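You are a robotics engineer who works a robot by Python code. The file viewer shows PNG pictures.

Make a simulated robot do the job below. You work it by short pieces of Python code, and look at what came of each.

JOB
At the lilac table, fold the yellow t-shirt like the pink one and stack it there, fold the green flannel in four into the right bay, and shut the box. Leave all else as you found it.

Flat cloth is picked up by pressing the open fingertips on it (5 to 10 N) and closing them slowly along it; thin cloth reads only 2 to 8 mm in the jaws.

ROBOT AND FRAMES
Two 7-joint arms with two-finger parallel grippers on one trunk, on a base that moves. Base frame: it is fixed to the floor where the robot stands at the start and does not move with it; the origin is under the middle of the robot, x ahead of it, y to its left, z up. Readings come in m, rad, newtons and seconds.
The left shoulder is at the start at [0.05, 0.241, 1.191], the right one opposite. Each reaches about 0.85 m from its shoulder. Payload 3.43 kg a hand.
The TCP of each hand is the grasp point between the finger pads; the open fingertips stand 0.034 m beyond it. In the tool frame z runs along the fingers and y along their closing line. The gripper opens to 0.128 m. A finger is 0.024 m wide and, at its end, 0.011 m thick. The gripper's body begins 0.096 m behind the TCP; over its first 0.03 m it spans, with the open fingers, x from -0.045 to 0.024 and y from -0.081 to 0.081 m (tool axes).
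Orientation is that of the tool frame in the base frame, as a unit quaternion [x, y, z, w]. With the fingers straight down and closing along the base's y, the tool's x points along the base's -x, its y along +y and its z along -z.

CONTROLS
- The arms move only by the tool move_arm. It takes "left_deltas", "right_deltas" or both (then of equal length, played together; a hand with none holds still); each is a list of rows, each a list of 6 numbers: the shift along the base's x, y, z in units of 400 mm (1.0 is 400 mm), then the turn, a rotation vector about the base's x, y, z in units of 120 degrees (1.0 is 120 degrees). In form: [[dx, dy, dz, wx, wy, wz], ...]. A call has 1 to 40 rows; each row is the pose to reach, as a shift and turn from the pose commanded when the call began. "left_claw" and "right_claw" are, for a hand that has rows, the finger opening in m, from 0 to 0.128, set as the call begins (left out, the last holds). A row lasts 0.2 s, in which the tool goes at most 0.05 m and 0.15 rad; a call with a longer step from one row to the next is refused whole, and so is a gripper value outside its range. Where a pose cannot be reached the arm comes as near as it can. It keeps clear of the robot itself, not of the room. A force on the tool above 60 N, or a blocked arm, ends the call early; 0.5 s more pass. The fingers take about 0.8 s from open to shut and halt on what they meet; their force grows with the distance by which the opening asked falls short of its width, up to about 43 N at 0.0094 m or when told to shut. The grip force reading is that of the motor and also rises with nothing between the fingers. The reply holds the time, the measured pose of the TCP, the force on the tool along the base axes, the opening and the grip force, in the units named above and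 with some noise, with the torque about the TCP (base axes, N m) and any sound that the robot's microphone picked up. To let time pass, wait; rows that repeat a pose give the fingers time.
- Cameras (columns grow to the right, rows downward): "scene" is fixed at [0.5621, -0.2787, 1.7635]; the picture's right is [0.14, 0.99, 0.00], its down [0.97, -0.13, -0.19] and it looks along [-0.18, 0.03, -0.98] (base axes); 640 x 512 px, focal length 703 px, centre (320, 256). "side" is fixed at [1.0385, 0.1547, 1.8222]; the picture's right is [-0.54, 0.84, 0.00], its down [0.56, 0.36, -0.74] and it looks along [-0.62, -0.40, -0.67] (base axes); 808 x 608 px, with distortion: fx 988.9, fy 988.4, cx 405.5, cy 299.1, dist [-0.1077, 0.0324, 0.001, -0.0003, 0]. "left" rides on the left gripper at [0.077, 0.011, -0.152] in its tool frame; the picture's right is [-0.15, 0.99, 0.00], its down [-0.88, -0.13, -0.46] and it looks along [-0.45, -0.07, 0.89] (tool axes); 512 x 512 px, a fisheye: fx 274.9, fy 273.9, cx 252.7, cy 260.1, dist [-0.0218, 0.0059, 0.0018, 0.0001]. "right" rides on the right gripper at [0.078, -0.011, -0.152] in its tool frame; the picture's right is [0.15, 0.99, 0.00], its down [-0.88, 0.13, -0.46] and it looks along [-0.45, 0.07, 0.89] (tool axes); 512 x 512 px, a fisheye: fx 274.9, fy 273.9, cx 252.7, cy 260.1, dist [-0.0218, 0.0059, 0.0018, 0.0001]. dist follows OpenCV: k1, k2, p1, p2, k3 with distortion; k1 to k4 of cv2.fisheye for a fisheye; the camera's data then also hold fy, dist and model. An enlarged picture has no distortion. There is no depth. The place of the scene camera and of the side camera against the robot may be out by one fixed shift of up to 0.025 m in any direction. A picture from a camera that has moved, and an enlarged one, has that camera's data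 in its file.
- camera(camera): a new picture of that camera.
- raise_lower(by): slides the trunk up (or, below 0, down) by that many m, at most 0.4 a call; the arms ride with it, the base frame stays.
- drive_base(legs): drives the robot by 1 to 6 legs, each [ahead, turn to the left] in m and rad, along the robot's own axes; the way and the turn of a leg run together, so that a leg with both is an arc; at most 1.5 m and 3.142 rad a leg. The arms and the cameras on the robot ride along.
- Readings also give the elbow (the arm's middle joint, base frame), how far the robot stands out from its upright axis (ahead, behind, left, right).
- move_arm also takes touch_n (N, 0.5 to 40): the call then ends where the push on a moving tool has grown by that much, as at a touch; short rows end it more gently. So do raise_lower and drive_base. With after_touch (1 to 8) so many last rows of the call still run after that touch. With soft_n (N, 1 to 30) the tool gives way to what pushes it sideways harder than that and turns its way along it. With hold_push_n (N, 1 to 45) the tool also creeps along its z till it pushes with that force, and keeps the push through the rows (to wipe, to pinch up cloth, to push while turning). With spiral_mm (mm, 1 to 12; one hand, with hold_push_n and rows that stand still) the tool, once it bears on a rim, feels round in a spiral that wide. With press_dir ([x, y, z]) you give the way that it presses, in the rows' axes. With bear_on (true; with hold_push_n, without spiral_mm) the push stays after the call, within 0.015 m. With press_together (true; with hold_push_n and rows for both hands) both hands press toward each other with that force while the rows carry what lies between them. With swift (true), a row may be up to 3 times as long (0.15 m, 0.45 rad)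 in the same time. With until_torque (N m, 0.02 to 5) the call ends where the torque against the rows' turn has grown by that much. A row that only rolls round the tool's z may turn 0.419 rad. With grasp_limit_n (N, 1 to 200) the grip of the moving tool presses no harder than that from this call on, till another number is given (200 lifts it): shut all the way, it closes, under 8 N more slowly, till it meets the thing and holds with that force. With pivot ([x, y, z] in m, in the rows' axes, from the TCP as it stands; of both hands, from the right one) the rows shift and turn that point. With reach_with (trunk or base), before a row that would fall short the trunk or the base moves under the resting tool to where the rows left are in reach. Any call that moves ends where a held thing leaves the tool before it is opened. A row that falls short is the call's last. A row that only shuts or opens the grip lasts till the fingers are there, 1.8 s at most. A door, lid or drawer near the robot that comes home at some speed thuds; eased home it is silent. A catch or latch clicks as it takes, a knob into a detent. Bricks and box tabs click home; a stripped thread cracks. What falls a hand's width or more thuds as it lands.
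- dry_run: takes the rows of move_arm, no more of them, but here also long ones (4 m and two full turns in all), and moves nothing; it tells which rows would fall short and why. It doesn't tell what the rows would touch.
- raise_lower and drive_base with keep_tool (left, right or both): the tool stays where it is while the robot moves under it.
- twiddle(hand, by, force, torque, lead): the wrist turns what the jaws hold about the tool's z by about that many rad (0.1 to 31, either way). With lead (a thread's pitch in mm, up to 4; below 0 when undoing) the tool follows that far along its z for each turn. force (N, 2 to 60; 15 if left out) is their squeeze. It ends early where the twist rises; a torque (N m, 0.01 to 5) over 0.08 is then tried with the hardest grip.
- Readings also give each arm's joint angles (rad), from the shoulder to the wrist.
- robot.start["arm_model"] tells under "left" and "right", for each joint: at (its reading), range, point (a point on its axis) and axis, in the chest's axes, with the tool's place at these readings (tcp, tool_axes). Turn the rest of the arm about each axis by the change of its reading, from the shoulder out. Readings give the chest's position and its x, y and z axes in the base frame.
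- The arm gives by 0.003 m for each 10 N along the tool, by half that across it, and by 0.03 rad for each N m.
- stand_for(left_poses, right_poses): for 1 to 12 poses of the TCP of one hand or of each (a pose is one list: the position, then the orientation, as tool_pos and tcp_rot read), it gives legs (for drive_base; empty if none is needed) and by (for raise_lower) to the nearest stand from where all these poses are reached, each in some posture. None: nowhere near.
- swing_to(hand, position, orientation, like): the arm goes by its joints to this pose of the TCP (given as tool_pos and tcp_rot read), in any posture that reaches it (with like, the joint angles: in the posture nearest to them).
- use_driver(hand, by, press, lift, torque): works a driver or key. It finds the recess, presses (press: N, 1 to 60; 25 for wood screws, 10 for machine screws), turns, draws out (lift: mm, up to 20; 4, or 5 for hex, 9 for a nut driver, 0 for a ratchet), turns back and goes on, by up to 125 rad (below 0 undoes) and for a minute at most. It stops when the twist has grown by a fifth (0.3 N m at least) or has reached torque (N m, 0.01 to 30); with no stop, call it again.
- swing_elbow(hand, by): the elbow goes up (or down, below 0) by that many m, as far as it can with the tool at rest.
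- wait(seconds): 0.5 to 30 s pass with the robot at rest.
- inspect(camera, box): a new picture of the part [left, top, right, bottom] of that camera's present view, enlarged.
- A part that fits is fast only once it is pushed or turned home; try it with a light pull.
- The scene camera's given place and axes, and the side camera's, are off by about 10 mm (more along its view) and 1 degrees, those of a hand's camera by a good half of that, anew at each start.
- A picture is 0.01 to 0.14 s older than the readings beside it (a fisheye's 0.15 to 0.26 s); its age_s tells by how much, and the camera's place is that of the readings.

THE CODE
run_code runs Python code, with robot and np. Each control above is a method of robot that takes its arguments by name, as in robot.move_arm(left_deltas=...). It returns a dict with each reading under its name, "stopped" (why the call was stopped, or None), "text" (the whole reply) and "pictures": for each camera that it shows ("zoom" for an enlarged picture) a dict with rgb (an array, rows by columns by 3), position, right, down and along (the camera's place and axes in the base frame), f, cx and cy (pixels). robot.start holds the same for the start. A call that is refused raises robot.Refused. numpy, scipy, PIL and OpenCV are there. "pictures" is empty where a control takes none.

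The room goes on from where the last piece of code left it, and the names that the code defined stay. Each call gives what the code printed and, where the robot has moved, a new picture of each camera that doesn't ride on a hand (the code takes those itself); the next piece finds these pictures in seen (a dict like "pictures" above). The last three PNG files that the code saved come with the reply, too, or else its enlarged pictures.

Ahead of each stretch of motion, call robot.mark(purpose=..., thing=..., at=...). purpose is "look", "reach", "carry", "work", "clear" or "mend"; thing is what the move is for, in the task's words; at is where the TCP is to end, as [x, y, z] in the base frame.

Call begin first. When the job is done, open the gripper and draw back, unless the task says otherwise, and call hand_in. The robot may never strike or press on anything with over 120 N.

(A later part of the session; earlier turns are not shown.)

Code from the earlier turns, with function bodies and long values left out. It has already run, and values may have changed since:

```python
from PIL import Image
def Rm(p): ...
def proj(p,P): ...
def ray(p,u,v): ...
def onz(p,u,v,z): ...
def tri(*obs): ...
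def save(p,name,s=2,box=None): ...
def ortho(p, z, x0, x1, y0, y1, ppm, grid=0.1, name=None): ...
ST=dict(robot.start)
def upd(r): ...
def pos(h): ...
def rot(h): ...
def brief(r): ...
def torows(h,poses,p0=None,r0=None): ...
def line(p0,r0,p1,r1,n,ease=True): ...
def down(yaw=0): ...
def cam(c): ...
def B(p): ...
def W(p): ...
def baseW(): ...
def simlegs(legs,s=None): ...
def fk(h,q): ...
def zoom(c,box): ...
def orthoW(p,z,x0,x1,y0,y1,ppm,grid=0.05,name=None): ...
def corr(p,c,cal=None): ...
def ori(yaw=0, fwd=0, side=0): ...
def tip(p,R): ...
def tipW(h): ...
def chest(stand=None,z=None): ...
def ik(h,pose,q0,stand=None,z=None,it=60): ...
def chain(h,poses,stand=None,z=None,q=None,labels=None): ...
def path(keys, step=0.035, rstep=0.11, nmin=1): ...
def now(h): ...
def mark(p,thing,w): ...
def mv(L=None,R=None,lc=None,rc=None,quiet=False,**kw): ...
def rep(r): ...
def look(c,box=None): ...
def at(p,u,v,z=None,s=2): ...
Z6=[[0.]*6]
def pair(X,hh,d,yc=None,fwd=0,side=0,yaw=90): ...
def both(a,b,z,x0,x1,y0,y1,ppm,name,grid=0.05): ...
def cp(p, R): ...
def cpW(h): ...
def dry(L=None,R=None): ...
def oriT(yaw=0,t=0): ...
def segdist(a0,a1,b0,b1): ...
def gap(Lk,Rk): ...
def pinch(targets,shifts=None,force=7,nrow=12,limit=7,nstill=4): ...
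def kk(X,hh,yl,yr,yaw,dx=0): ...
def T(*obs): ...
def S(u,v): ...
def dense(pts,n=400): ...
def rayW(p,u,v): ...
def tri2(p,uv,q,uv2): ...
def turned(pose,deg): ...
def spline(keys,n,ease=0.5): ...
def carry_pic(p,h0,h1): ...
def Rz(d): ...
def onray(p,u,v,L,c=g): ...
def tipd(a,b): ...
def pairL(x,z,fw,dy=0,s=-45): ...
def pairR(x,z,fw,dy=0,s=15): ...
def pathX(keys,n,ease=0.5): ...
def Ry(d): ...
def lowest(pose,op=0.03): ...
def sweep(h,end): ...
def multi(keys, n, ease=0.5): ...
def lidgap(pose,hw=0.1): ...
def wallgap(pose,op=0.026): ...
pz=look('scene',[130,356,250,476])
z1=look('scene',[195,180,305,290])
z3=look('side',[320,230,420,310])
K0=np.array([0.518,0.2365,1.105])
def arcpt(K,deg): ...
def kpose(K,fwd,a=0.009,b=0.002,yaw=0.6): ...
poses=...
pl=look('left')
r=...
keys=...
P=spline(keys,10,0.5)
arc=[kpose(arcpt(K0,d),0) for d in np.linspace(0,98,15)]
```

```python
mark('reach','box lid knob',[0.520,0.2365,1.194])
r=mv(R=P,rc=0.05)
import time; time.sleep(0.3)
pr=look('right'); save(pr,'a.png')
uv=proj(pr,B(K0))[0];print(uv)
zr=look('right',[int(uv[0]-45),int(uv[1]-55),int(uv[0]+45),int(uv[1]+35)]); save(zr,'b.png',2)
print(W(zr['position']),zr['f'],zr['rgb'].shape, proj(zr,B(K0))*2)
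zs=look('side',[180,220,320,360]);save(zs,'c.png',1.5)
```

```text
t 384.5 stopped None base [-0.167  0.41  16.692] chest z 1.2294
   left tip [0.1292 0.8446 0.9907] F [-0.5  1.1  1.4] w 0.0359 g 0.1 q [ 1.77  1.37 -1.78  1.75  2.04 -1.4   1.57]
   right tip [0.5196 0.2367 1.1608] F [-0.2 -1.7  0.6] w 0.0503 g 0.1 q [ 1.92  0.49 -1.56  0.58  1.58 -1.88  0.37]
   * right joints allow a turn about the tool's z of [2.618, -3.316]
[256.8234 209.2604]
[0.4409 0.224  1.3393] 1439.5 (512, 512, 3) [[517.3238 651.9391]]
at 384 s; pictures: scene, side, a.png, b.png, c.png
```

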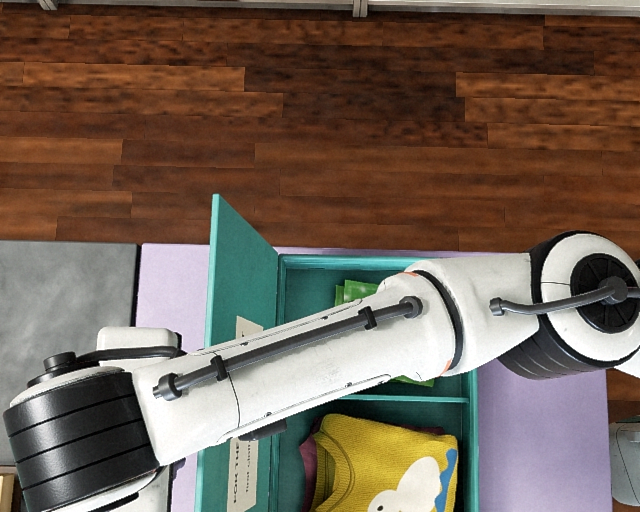

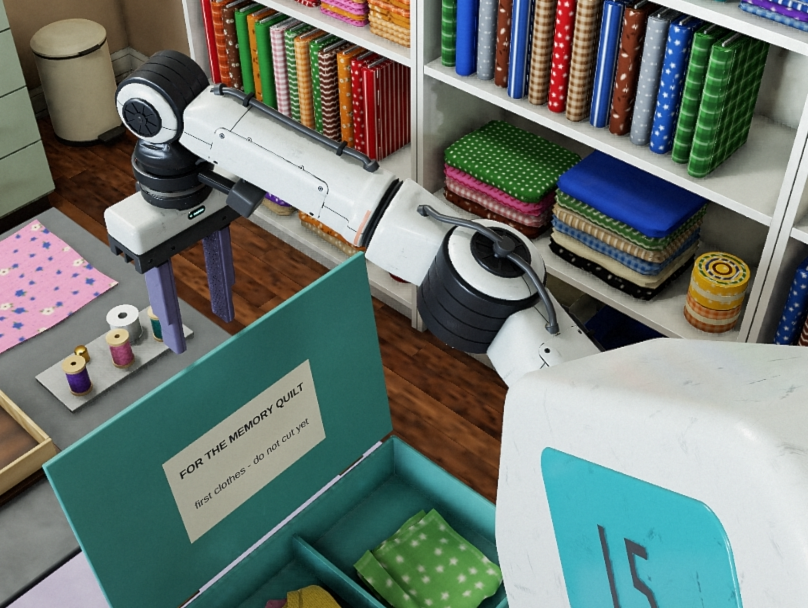

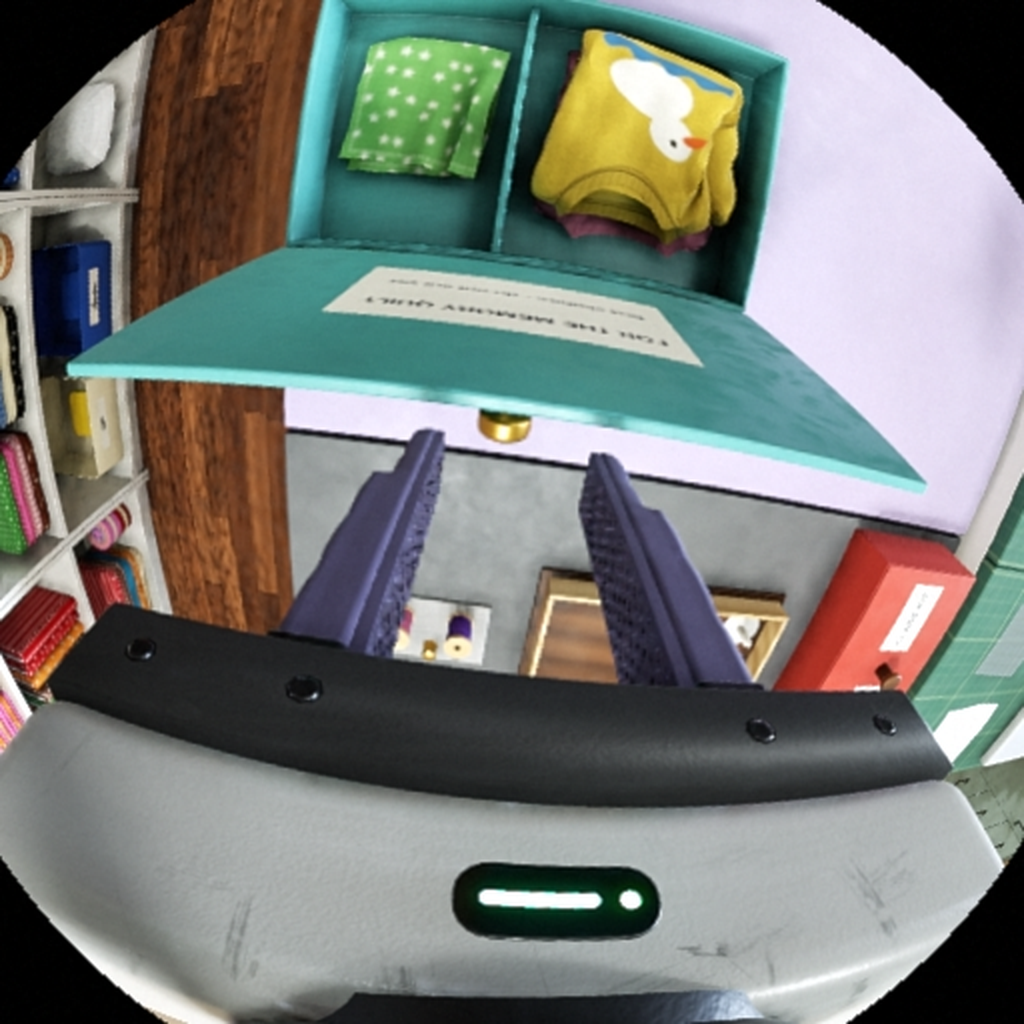

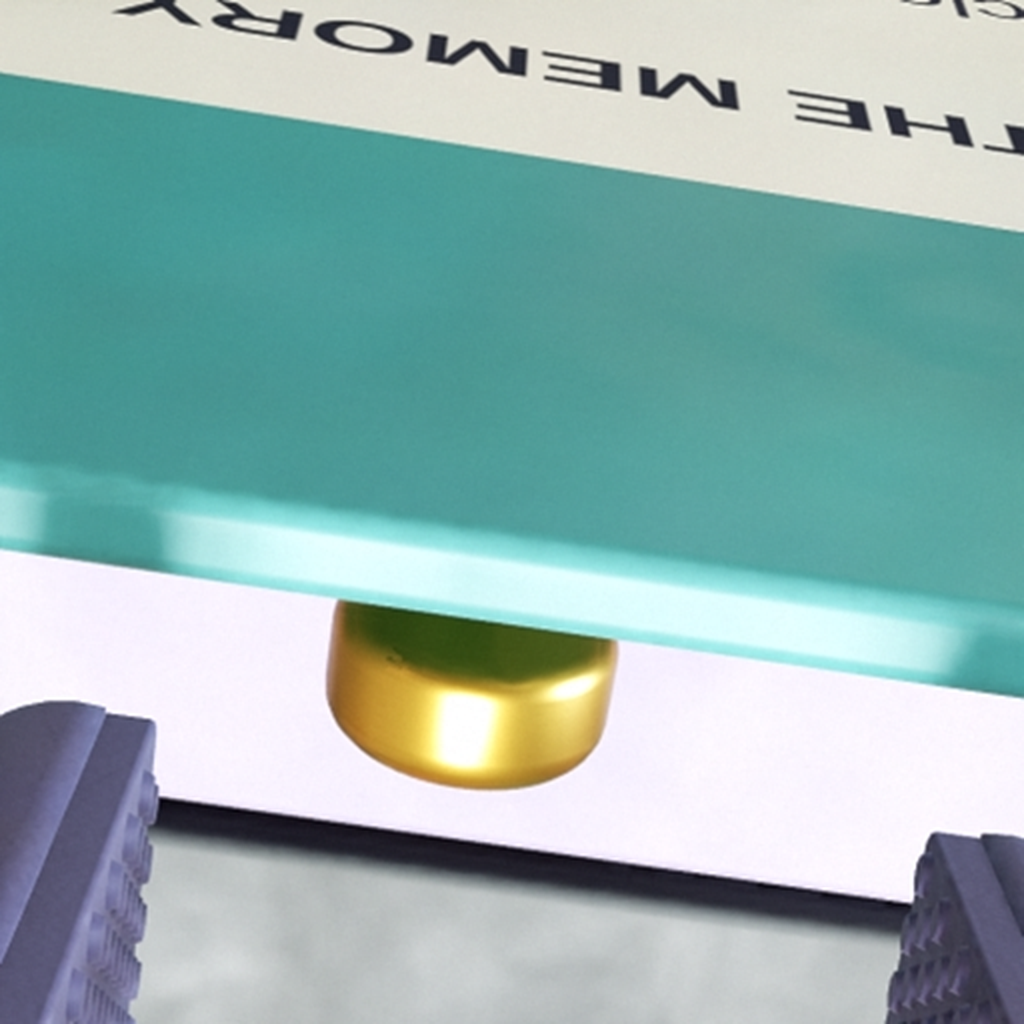

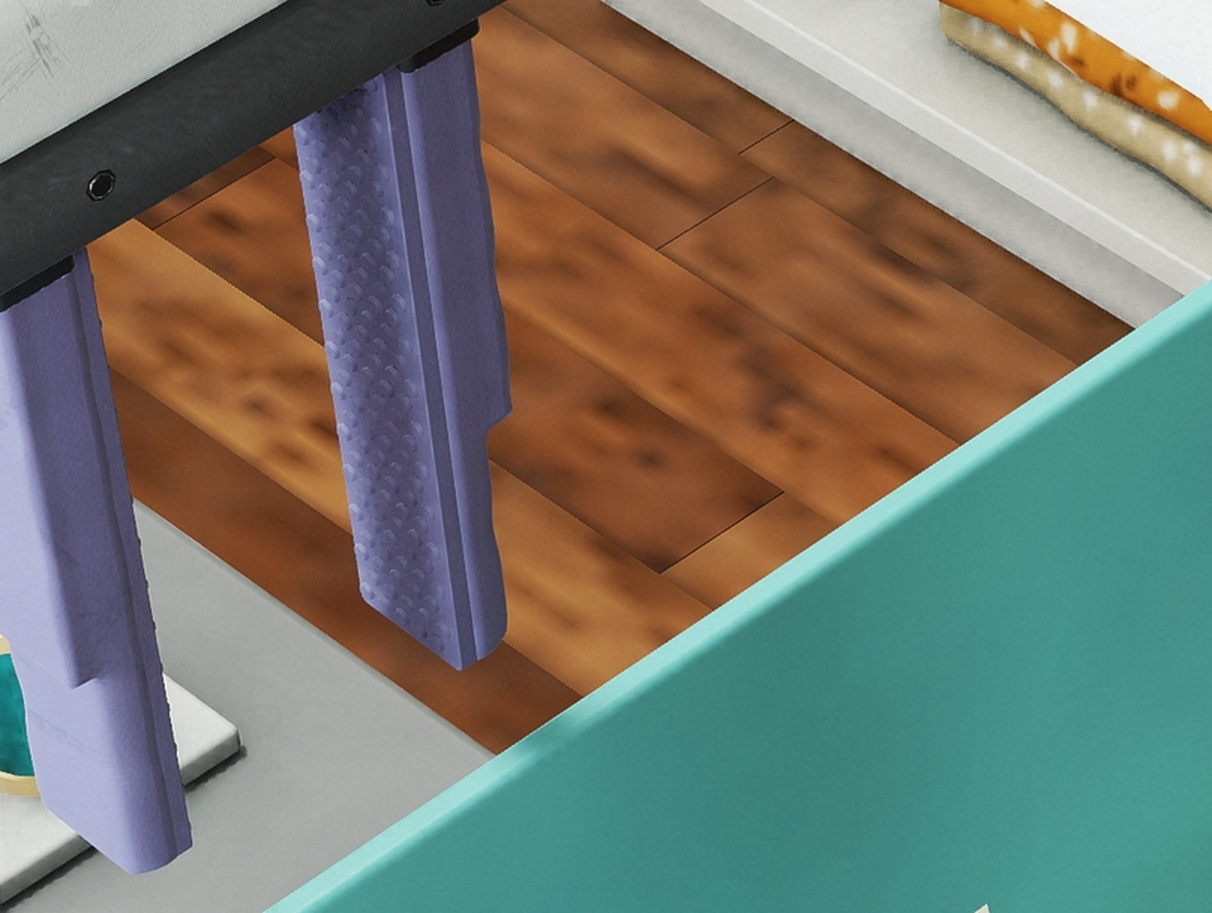

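```python
print('edge outer by right cam',at(zr,475,618,1.1405),'inner',at(zr,485,535,1.1415))
print('corners',at(pr,68,372,1.141),at(pr,927,488,1.141))
for z in(1.08,1.09,1.10,1.11,1.12):
    a=at(zr,329,655,z);b=at(zr,615,695,z)
    print(z,'R ctr',np.round((a+b)/2,4),'dia %.4f'%np.linalg.norm(a-b),'| S ctr',np.round(at(pz,312,257,z,1),4),'dia %.4f'%np.linalg.norm(at(pz,312,201,z,1)-at(pz,312,313,z,1)))
print(T((zr,472,675),(pz,624,514)))
# draw a knob model
import cv2
def drawknob(p,zk,s0,s1,rad,s,dx=0,dy=0):
    im=np.array(Image.fromarray(p['rgb']).resize((int(p['rgb'].shape[1]*s),int(p['rgb'].shape[0]*s)),Image.LANCZOS))
    l=np.radians(8.06);n=np.array([np.cos(l),0,-np.sin(l)]);u=np.array([np.sin(l),0,np.cos(l)])
    e=np.array([0.5007+dx,0.2365+dy,1.1403]);c=e-u*zk
    for so in(s0,s1):
        pts=[B(c+n*so+rad*(np.cos(t)*u+np.sin(t)*np.array([0,1,0]))) for t in np.linspace(0,2*np.pi,60)]
        q=proj(p,pts)*s
        cv2.polylines(im,[q.astype(np.int32)],True,(255,0,0),1)
    q=proj(p,[B(e+[0.0004,-0.04,0]),B(e+[-0.0004,0.04,0])])*s
    cv2.polylines(im,[q.astype(np.int32)],False,(255,0,0),1)
    return im,c+n*(s0+s1)/2
im,c=drawknob(zr,0.03,0.016,0.024,0.012,2);Image.fromarray(im).save('a.png');print(c)
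im,c=drawknob(pz,0.03,0.016,0.024,0.012,2);Image.fromarray(im).save('b.png')
```

```text
edge outer by right cam [0.5043 0.2312 1.1405] inner [0.498  0.231  1.1415]
corners [0.5042 0.0224 1.141 ] [0.4982 0.4434 1.141 ]
1.08 R ctr [0.5291 0.234  1.08  ] dia 0.0271 | S ctr [0.5224 0.237  1.08  ] dia 0.0249
1.09 R ctr [0.5257 0.2336 1.09  ] dia 0.0260 | S ctr [0.5205 0.2367 1.09  ] dia 0.0245
1.1 R ctr [0.5223 0.2333 1.1   ] dia 0.0250 | S ctr [0.5186 0.2365 1.1   ] dia 0.0241
1.11 R ctr [0.5189 0.2329 1.11  ] dia 0.0239 | S ctr [0.5168 0.2362 1.11  ] dia 0.0238
1.12 R ctr [0.5155 0.2325 1.12  ] dia 0.0229 | S ctr [0.5149 0.236  1.12  ] dia 0.0234
(array([0.5146, 0.2341, 1.1222]), [0.0018, 0.0018])
[0.5163 0.2365 1.1078]
at 384 s; pictures: a.png, b.png
```

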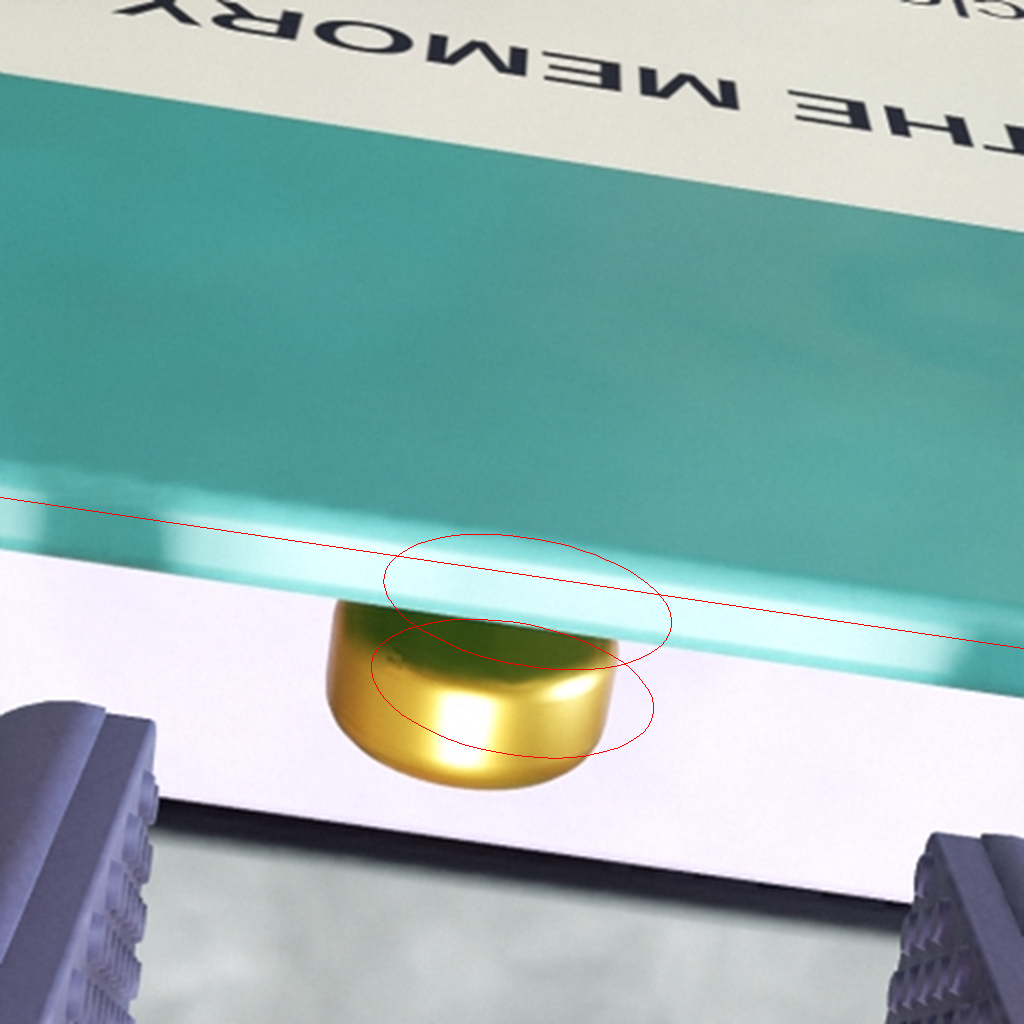

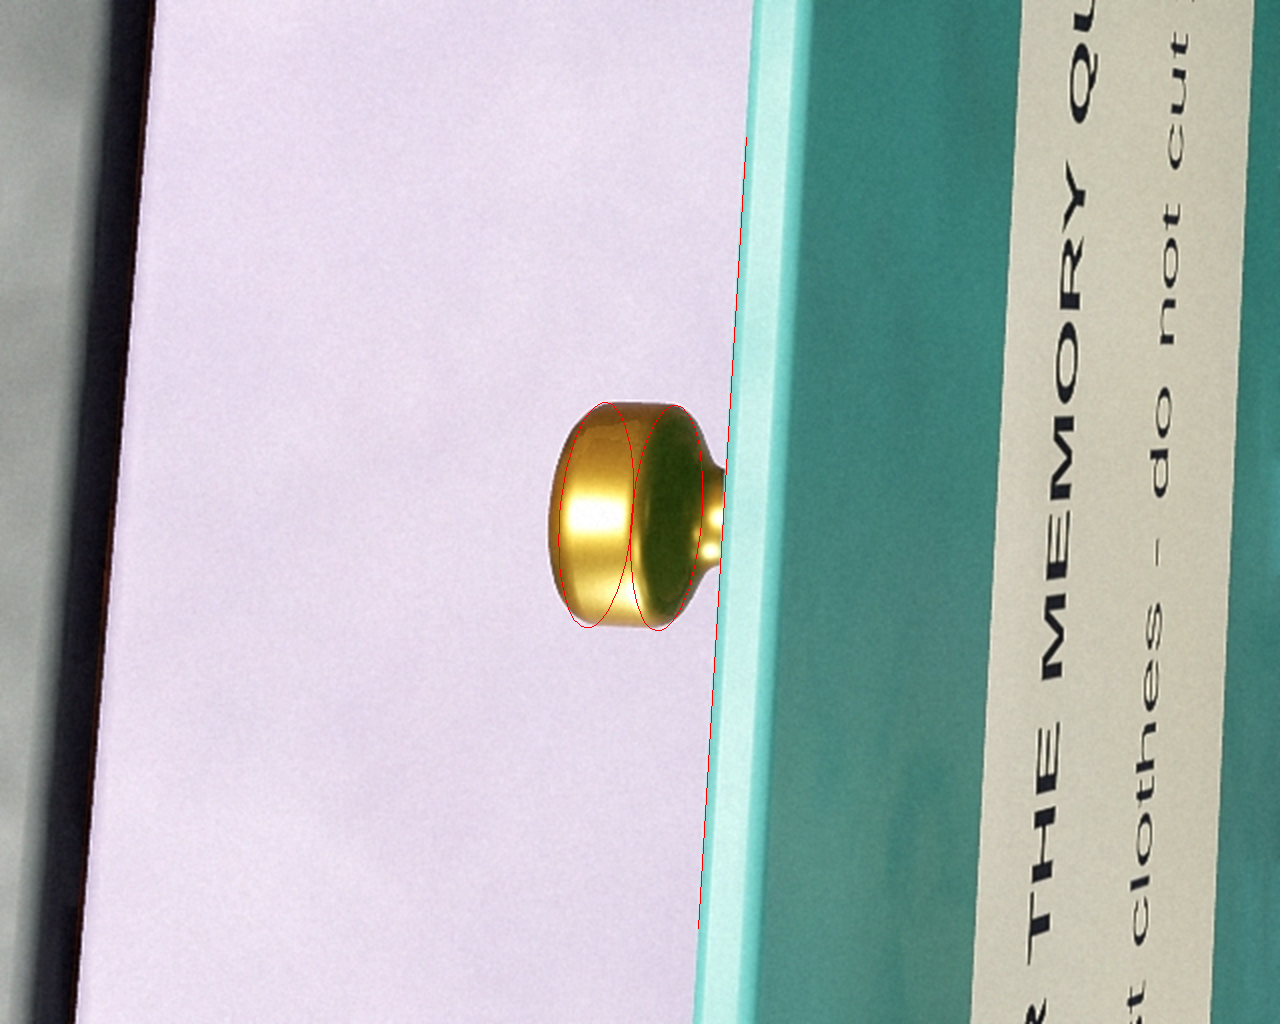

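```python
p,R=now('right');w=ST['right_width']
for sy in(-1,1):
    for sx in(-1,1):
        q=p+R.apply([sx*0.012,sy*w/2,0.034]);print(sy,sx,np.round(W(q),4),np.round(proj(zs,q)[0]*1.5),np.round(proj(zr,q)[0]*2))
print('edge in side',np.round(proj(zs,[B([0.5007,0.2365,1.1403]),B([0.5013,0.18,1.1403])])*1.5))
u=proj(pr,[B([0.4968,0.0301,1.1411]),B([0.4923,0.4365,1.1411])]);print(u*2)
za=look('right',[10,160,70,220]);zb=look('right',[430,210,490,270]);save(za,'a.png');save(zb,'b.png')
```

```text
-1 -1 [0.5319 0.2117 1.1613] [358. 557.] [ 130. 1052.]
-1 1 [0.5079 0.2114 1.1602] [458. 634.] [163. 718.]
1 -1 [0.5313 0.262  1.1615] [ 96. 722.] [ 846. 1149.]
1 1 [0.5073 0.2617 1.1604] [196. 803.] [919. 825.]
edge in side [[375. 833.]
 [656. 646.]]
[[ 77.0088 357.3694]
 [923.1379 475.18  ]]
at 384 s; pictures: a.png, b.png
```

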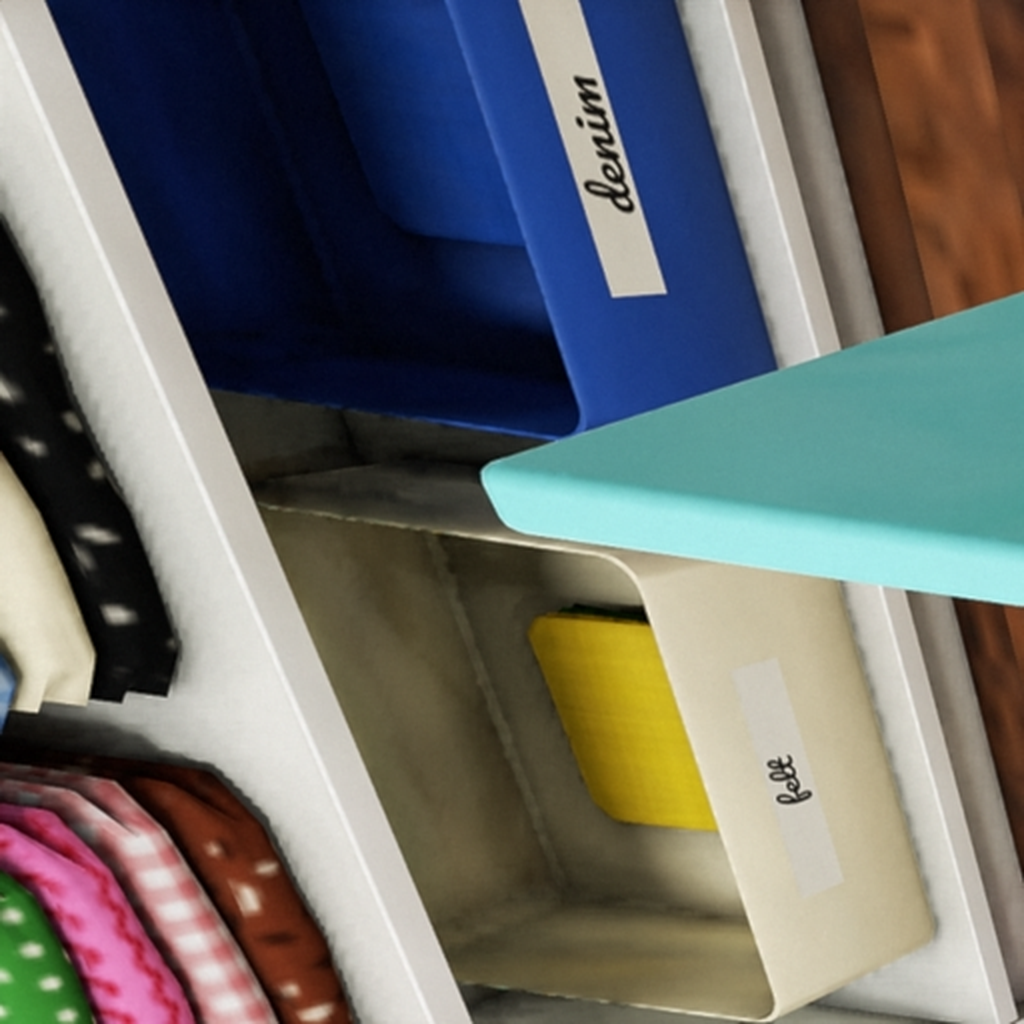

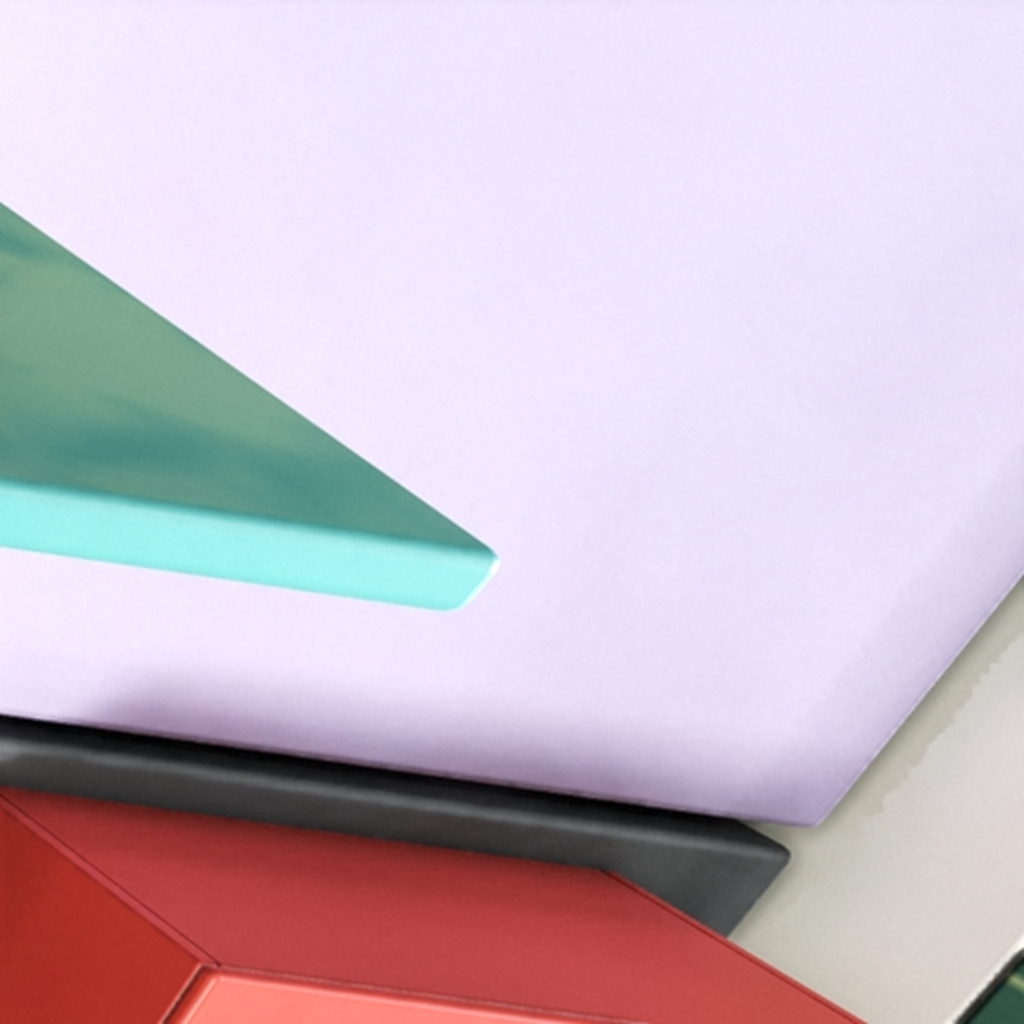

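```python
for z in(1.141,1.145,1.148):
    a=at(za,479,468,z);b=at(zb,501,556,z);print(z,np.round(a,4),np.round(b,4),np.linalg.norm(a-b))
print(T((za,479,468),(z1,355,130)),T((za,479,468),(z3,716,345)))
zc=look('right',[115,95,175,155]);zd=look('right',[345,125,405,185]);save(zc,'a.png');save(zd,'b.png')
```

```text
1.141 [0.5002 0.0219 1.141 ] [0.4962 0.4428 1.141 ] 0.42096560642840986
1.145 [0.499  0.0259 1.145 ] [0.4951 0.4384 1.145 ] 0.41247506932958183
1.148 [0.4981 0.029  1.148 ] [0.4942 0.4351 1.148 ] 0.4061071665054612
(array([0.4957, 0.0335, 1.1525]), [0.001, 0.001]) (array([0.4985, 0.0273, 1.1422]), [0.003, 0.003])
at 384 s; pictures: a.png, b.png
```

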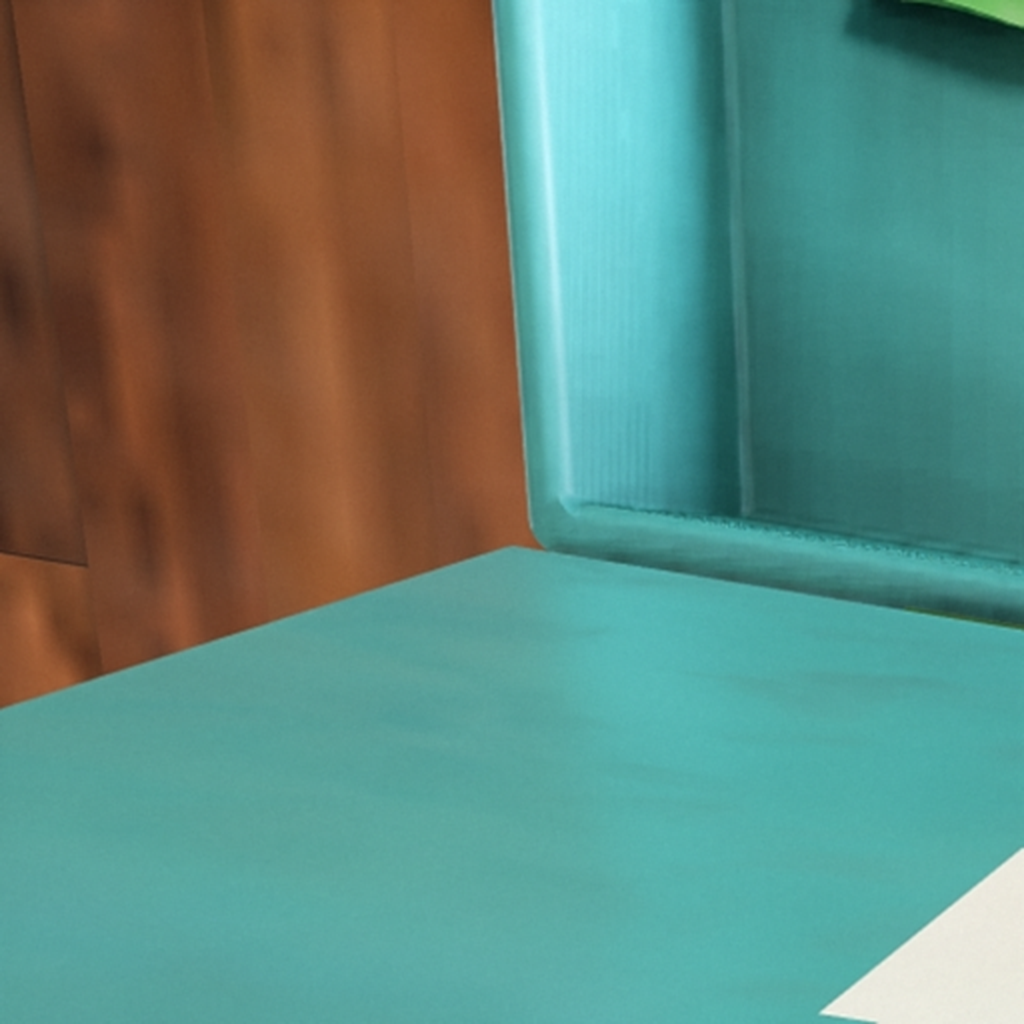

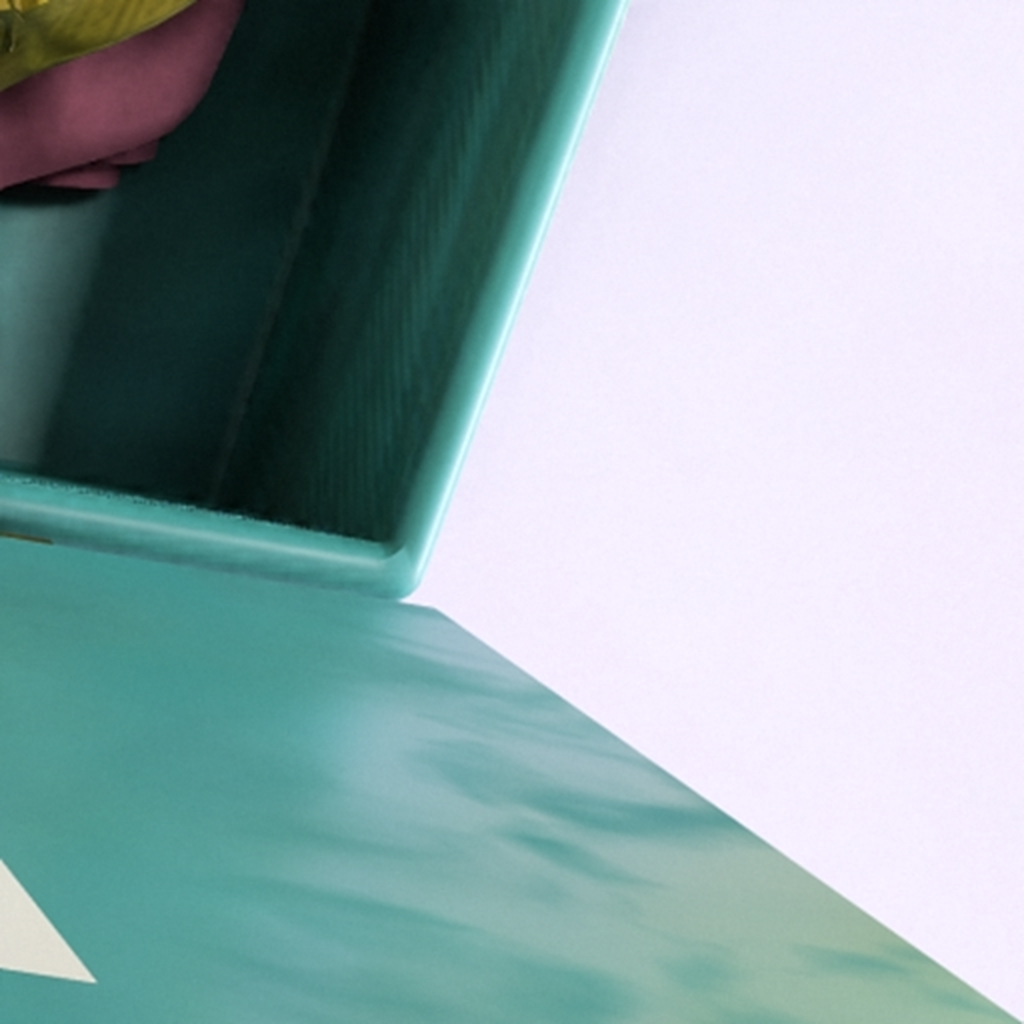

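```python
for z in(0.866,0.871,0.876,0.881):
    a=at(zc,511,545,z);b=at(zd,438,607,z);print(z,np.round(a,4),np.round(b,4),round(np.linalg.norm(a-b),4))
```

```text
0.866 [0.4611 0.022  0.866 ] [0.4577 0.4419 0.866 ] 0.4199
0.871 [0.4609 0.0241 0.871 ] [0.4575 0.4396 0.871 ] 0.4155
0.876 [0.4607 0.0263 0.876 ] [0.4573 0.4373 0.876 ] 0.4111
0.881 [0.4605 0.0284 0.881 ] [0.4571 0.435  0.881 ] 0.4066
at 384 s; pictures: none, as the robot has not moved
```

```python
K0=np.array([0.518,0.2328,1.113]);HG=K0-np.array([0.0573,0.0006,0.2388])
g=kpose(K0,1.5,a=0.012,b=0.002)
mark('reach','box lid knob',W(g[0]))
r=mv(R=line(*now('right'),*g,5),rc=0.042)
zr2=look('right',[205,175,315,285]); save(zr2,'a.png')
if r['stopped'] is None and np.linalg.norm(ST['right_force'])<6:
    r=upd(robot.move_arm(right_deltas=Z6,right_claw=0.0,grasp_limit_n=18)); rep(r)
zr3=look('right',[205,175,315,285]); save(zr3,'b.png')
print(proj(zr3,B(K0))*2)
```

```text
t 385.8 stopped None base [-0.167  0.41  16.692] chest z 1.2294
   left tip [0.1293 0.8446 0.9907] F [-0.6  1.5  2.3] w 0.0359 g 0.1 q [ 1.77  1.37 -1.78  1.75  2.04 -1.4   1.57]
   right tip [0.5205 0.2326 1.1001] F [-0.2 -1.   1.1] w 0.0425 g 0.1 q [ 1.81  0.58 -1.54  0.74  1.57 -1.8   0.44]
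   * right joints allow a turn about the tool's z of [2.443, -3.316]
t 387.6 stopped None base [-0.167  0.41  16.692] chest z 1.2294
   left tip [0.1293 0.8448 0.9906] F [-0.6  1.4  2.6] w 0.0359 g 0.1 q [ 1.77  1.37 -1.78  1.75  2.04 -1.4   1.57]
   right tip [0.5205 0.2333 1.1001] F [-0.8 -0.   0.5] w 0.0238 g 16.6 q [ 1.81  0.58 -1.54  0.74  1.57 -1.8   0.45]
   * left_mean force [1.5, 0.28, 2.53]
   * right_mean force [-0.69, 0.34, 0.89]
   * right joints allow a turn about the tool's z of [2.443, -3.316]
[[475.2321 621.5329]]
at 388 s; pictures: scene, side, a.png, b.png
```

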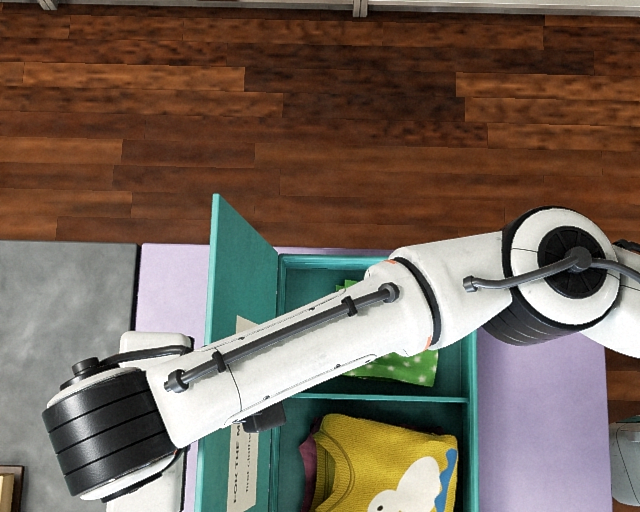

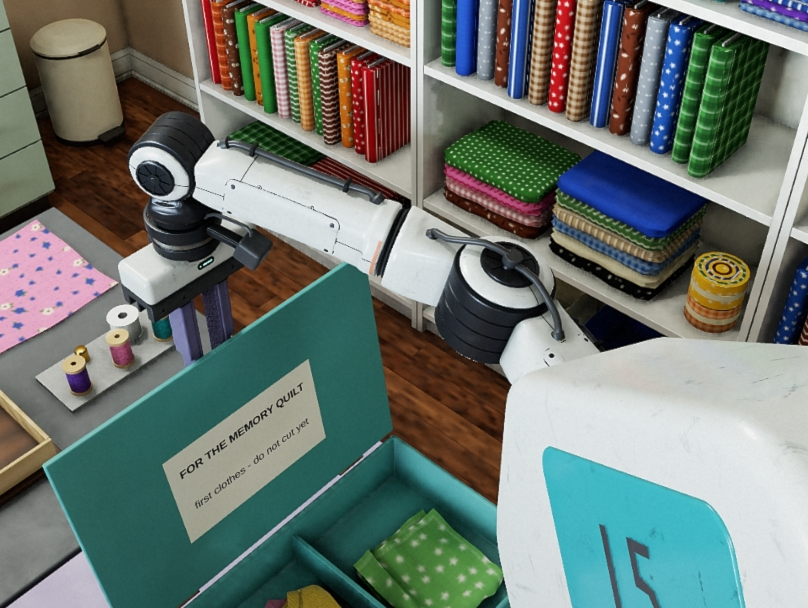

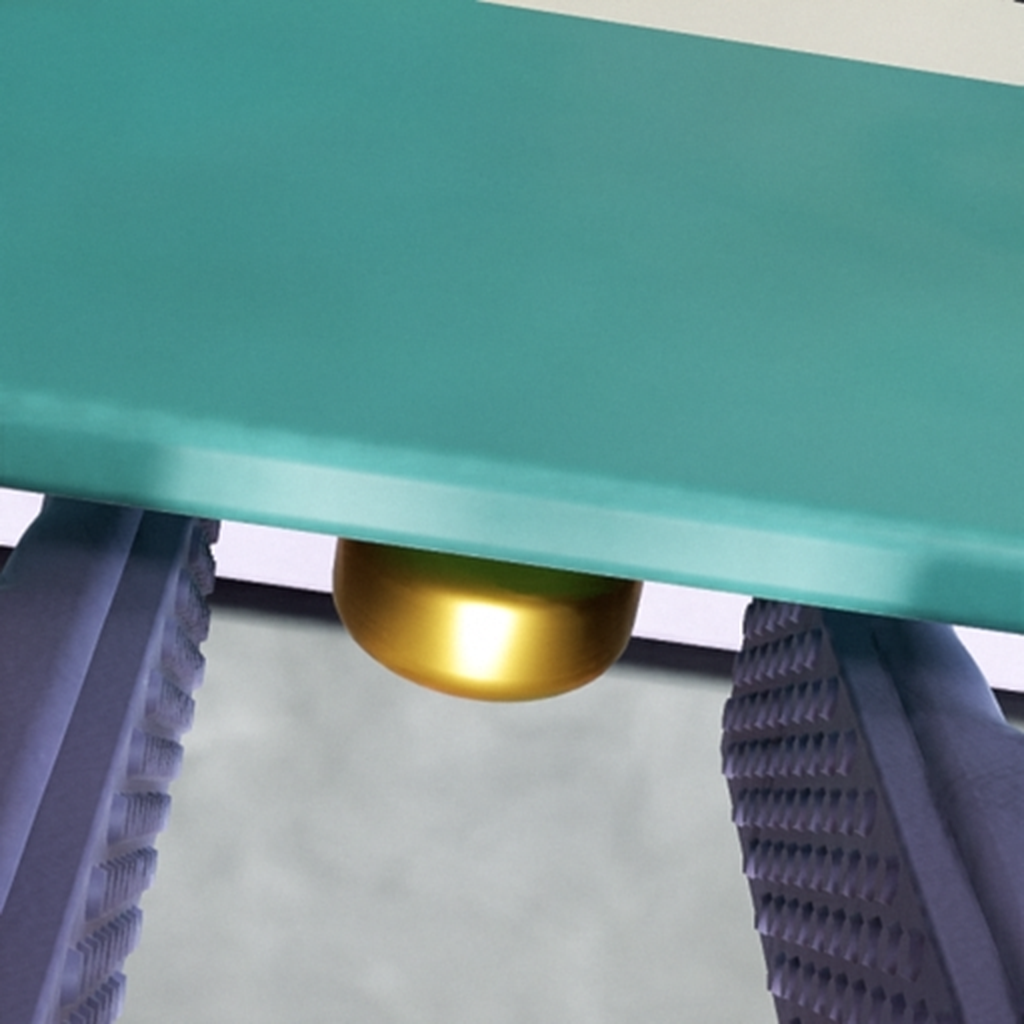

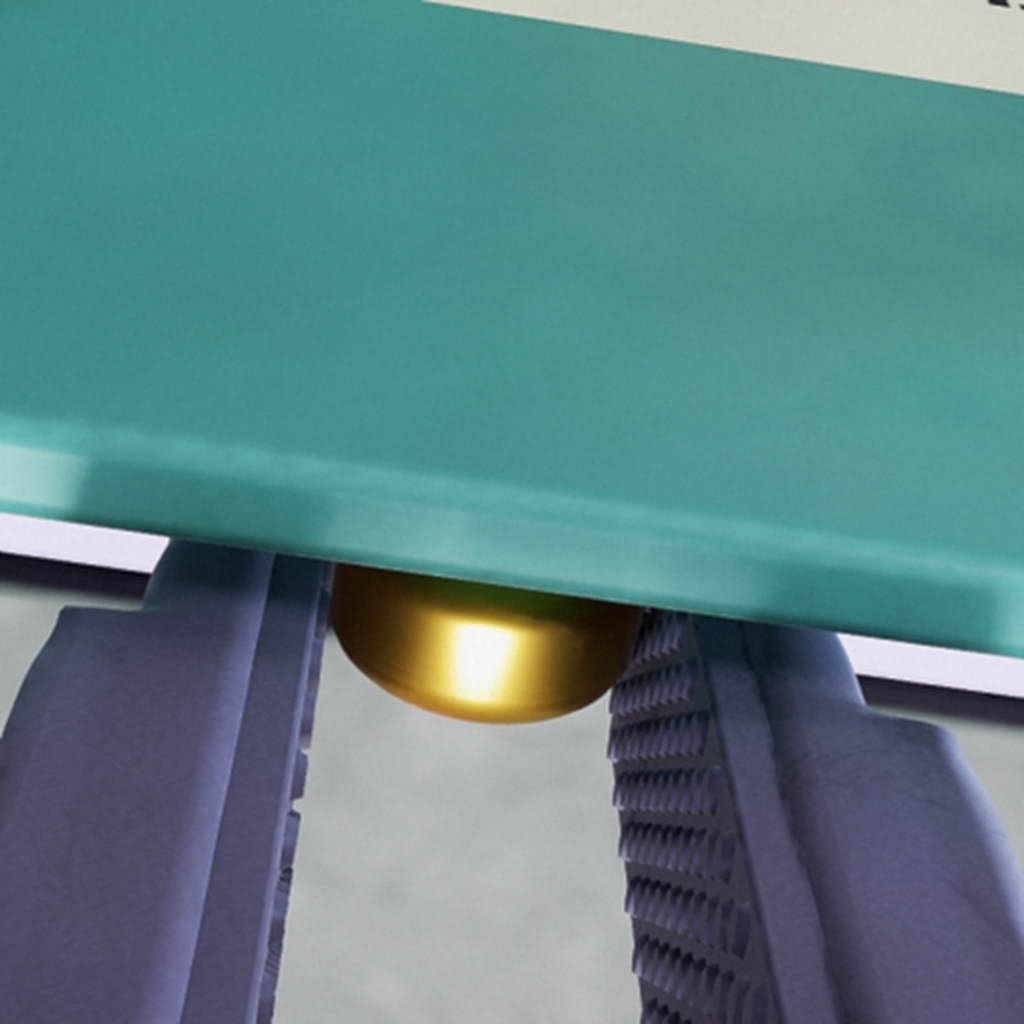

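```python
K0=np.array([0.518,0.2328,1.1125]);HG=K0-np.array([0.0573,0.0,0.2388])
def arcpt(K,deg):
    d=K-HG;a=np.radians(deg);x=d[0]*np.cos(a)-d[2]*np.sin(a)
    return HG+np.array([x,(x-d[0])*0.011,d[0]*np.sin(a)+d[2]*np.cos(a)])
u=np.arange(1,13)/12;s=0.4*u+0.6*(0.5-0.5*np.cos(np.pi*u))
A=[kpose(arcpt(K0,55*t),1.5,a=0.012,b=0.002) for t in s]
mark('work','box lid',W(kpose(arcpt(K0,98),1.5,0.012,0.002)[0]))
if dry(R=A):
    r=mv(R=A)
    print(r['text'][-300:])
zr4=look('right',[205,175,315,285]); save(zr4,'a.png')
print(proj(zr4,B(arcpt(K0,55)))*2)
```

```text
dry: every row is in reach
t 390.4 stopped None base [-0.167  0.41  16.692] chest z 1.2299
   left tip [0.1299 0.8447 0.9904] F [0.8 1.8 2.2] w 0.0359 g 0.0 q [ 1.76  1.37 -1.78  1.75  2.04 -1.4   1.57]
   right tip [0.3013 0.2307 1.0438] F [ 6.2  1.2 -5.8] w 0.0238 g 16.8 q [ 1.76  1.17 -1.51  2.03  1.72 -1.73  1.15]
   * right joints allow a turn about the tool's z of [1.745, -4.014]
turn about the tool's z of: [1.745, -4.014]
trunk travel left (down, up): [-0.401, 0.0]
robot x, y, heading: [0.8559, 0.243, -1.454]
stands out: [0.48, 0.28, 0.6, 0.58]
chest position: [0.8561, 0.2457, 1.2299]
chest axes: [[0.1189, -0.9929, -0.0009], [0.9929, 0.1189, 0.0003], [-0.0002, -0.001, 1.0]]
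[[481.1732 616.5785]]
at 390 s; pictures: scene, side, a.png
```

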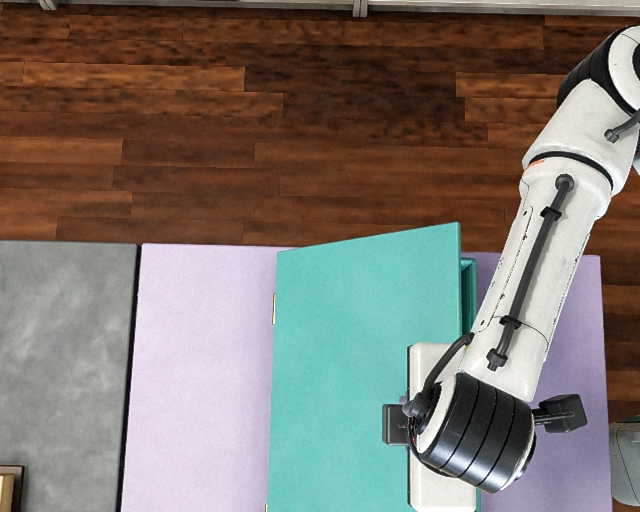

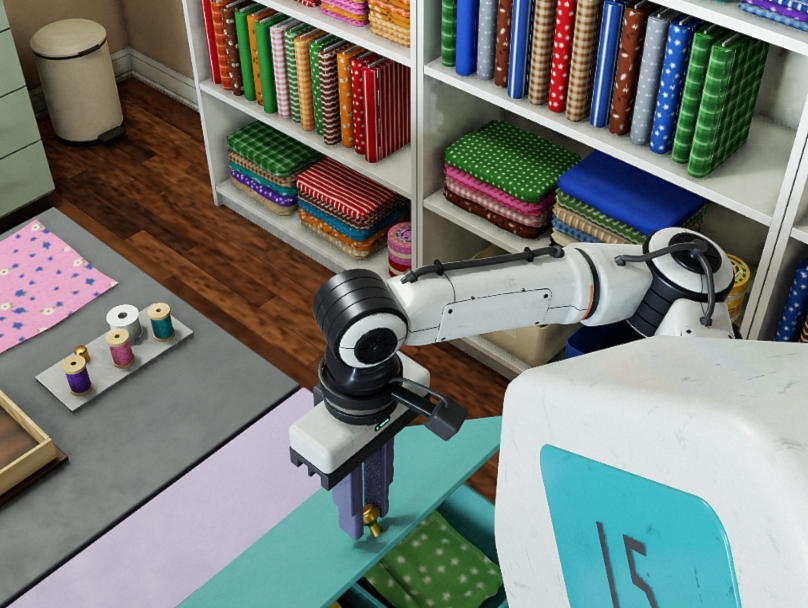

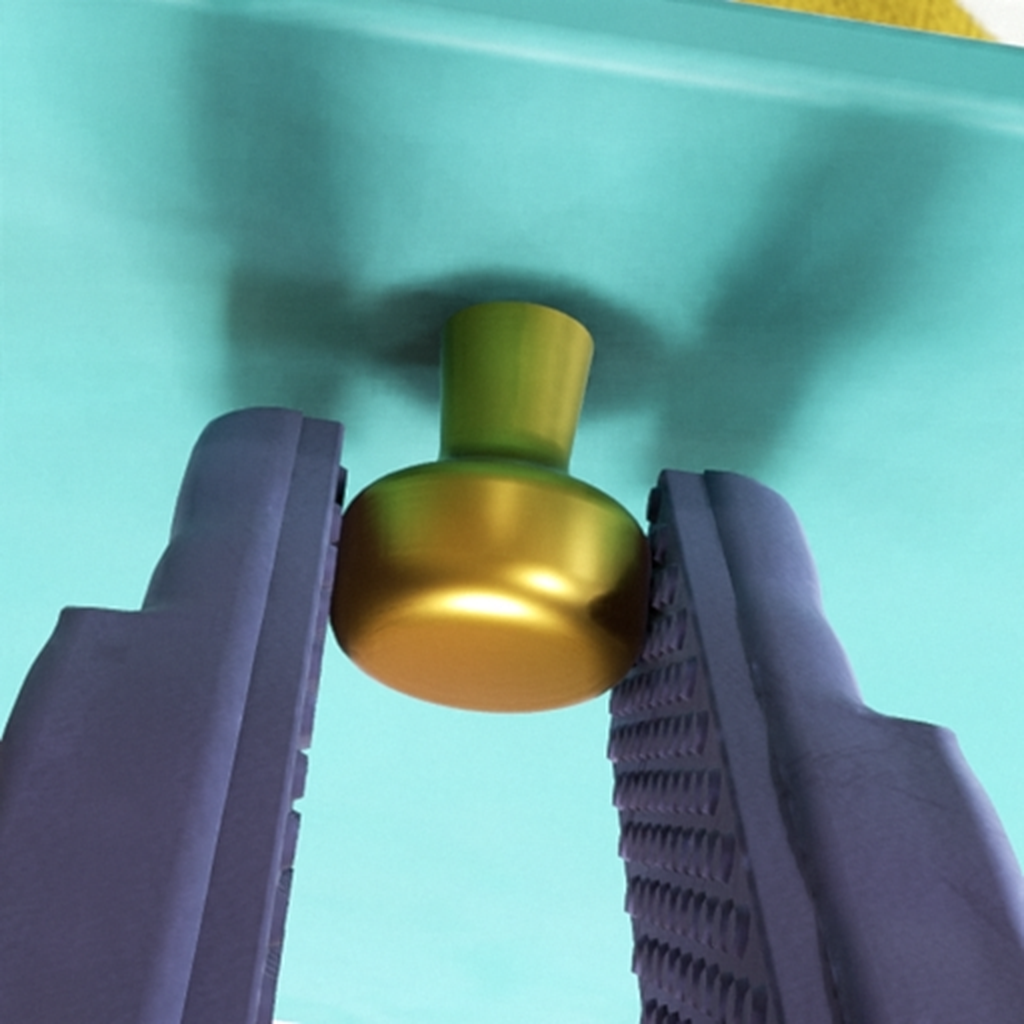

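```python
ze=look('scene',[420,200,500,280]);save(ze,'a.png',1.5)
zf=look('scene',[240,240,340,340]);save(zf,'b.png',1.5)
zg=look('side',[320,480,420,560]);save(zg,'c.png',1.5)
```

```text
at 390 s; pictures: a.png, b.png, c.png
```

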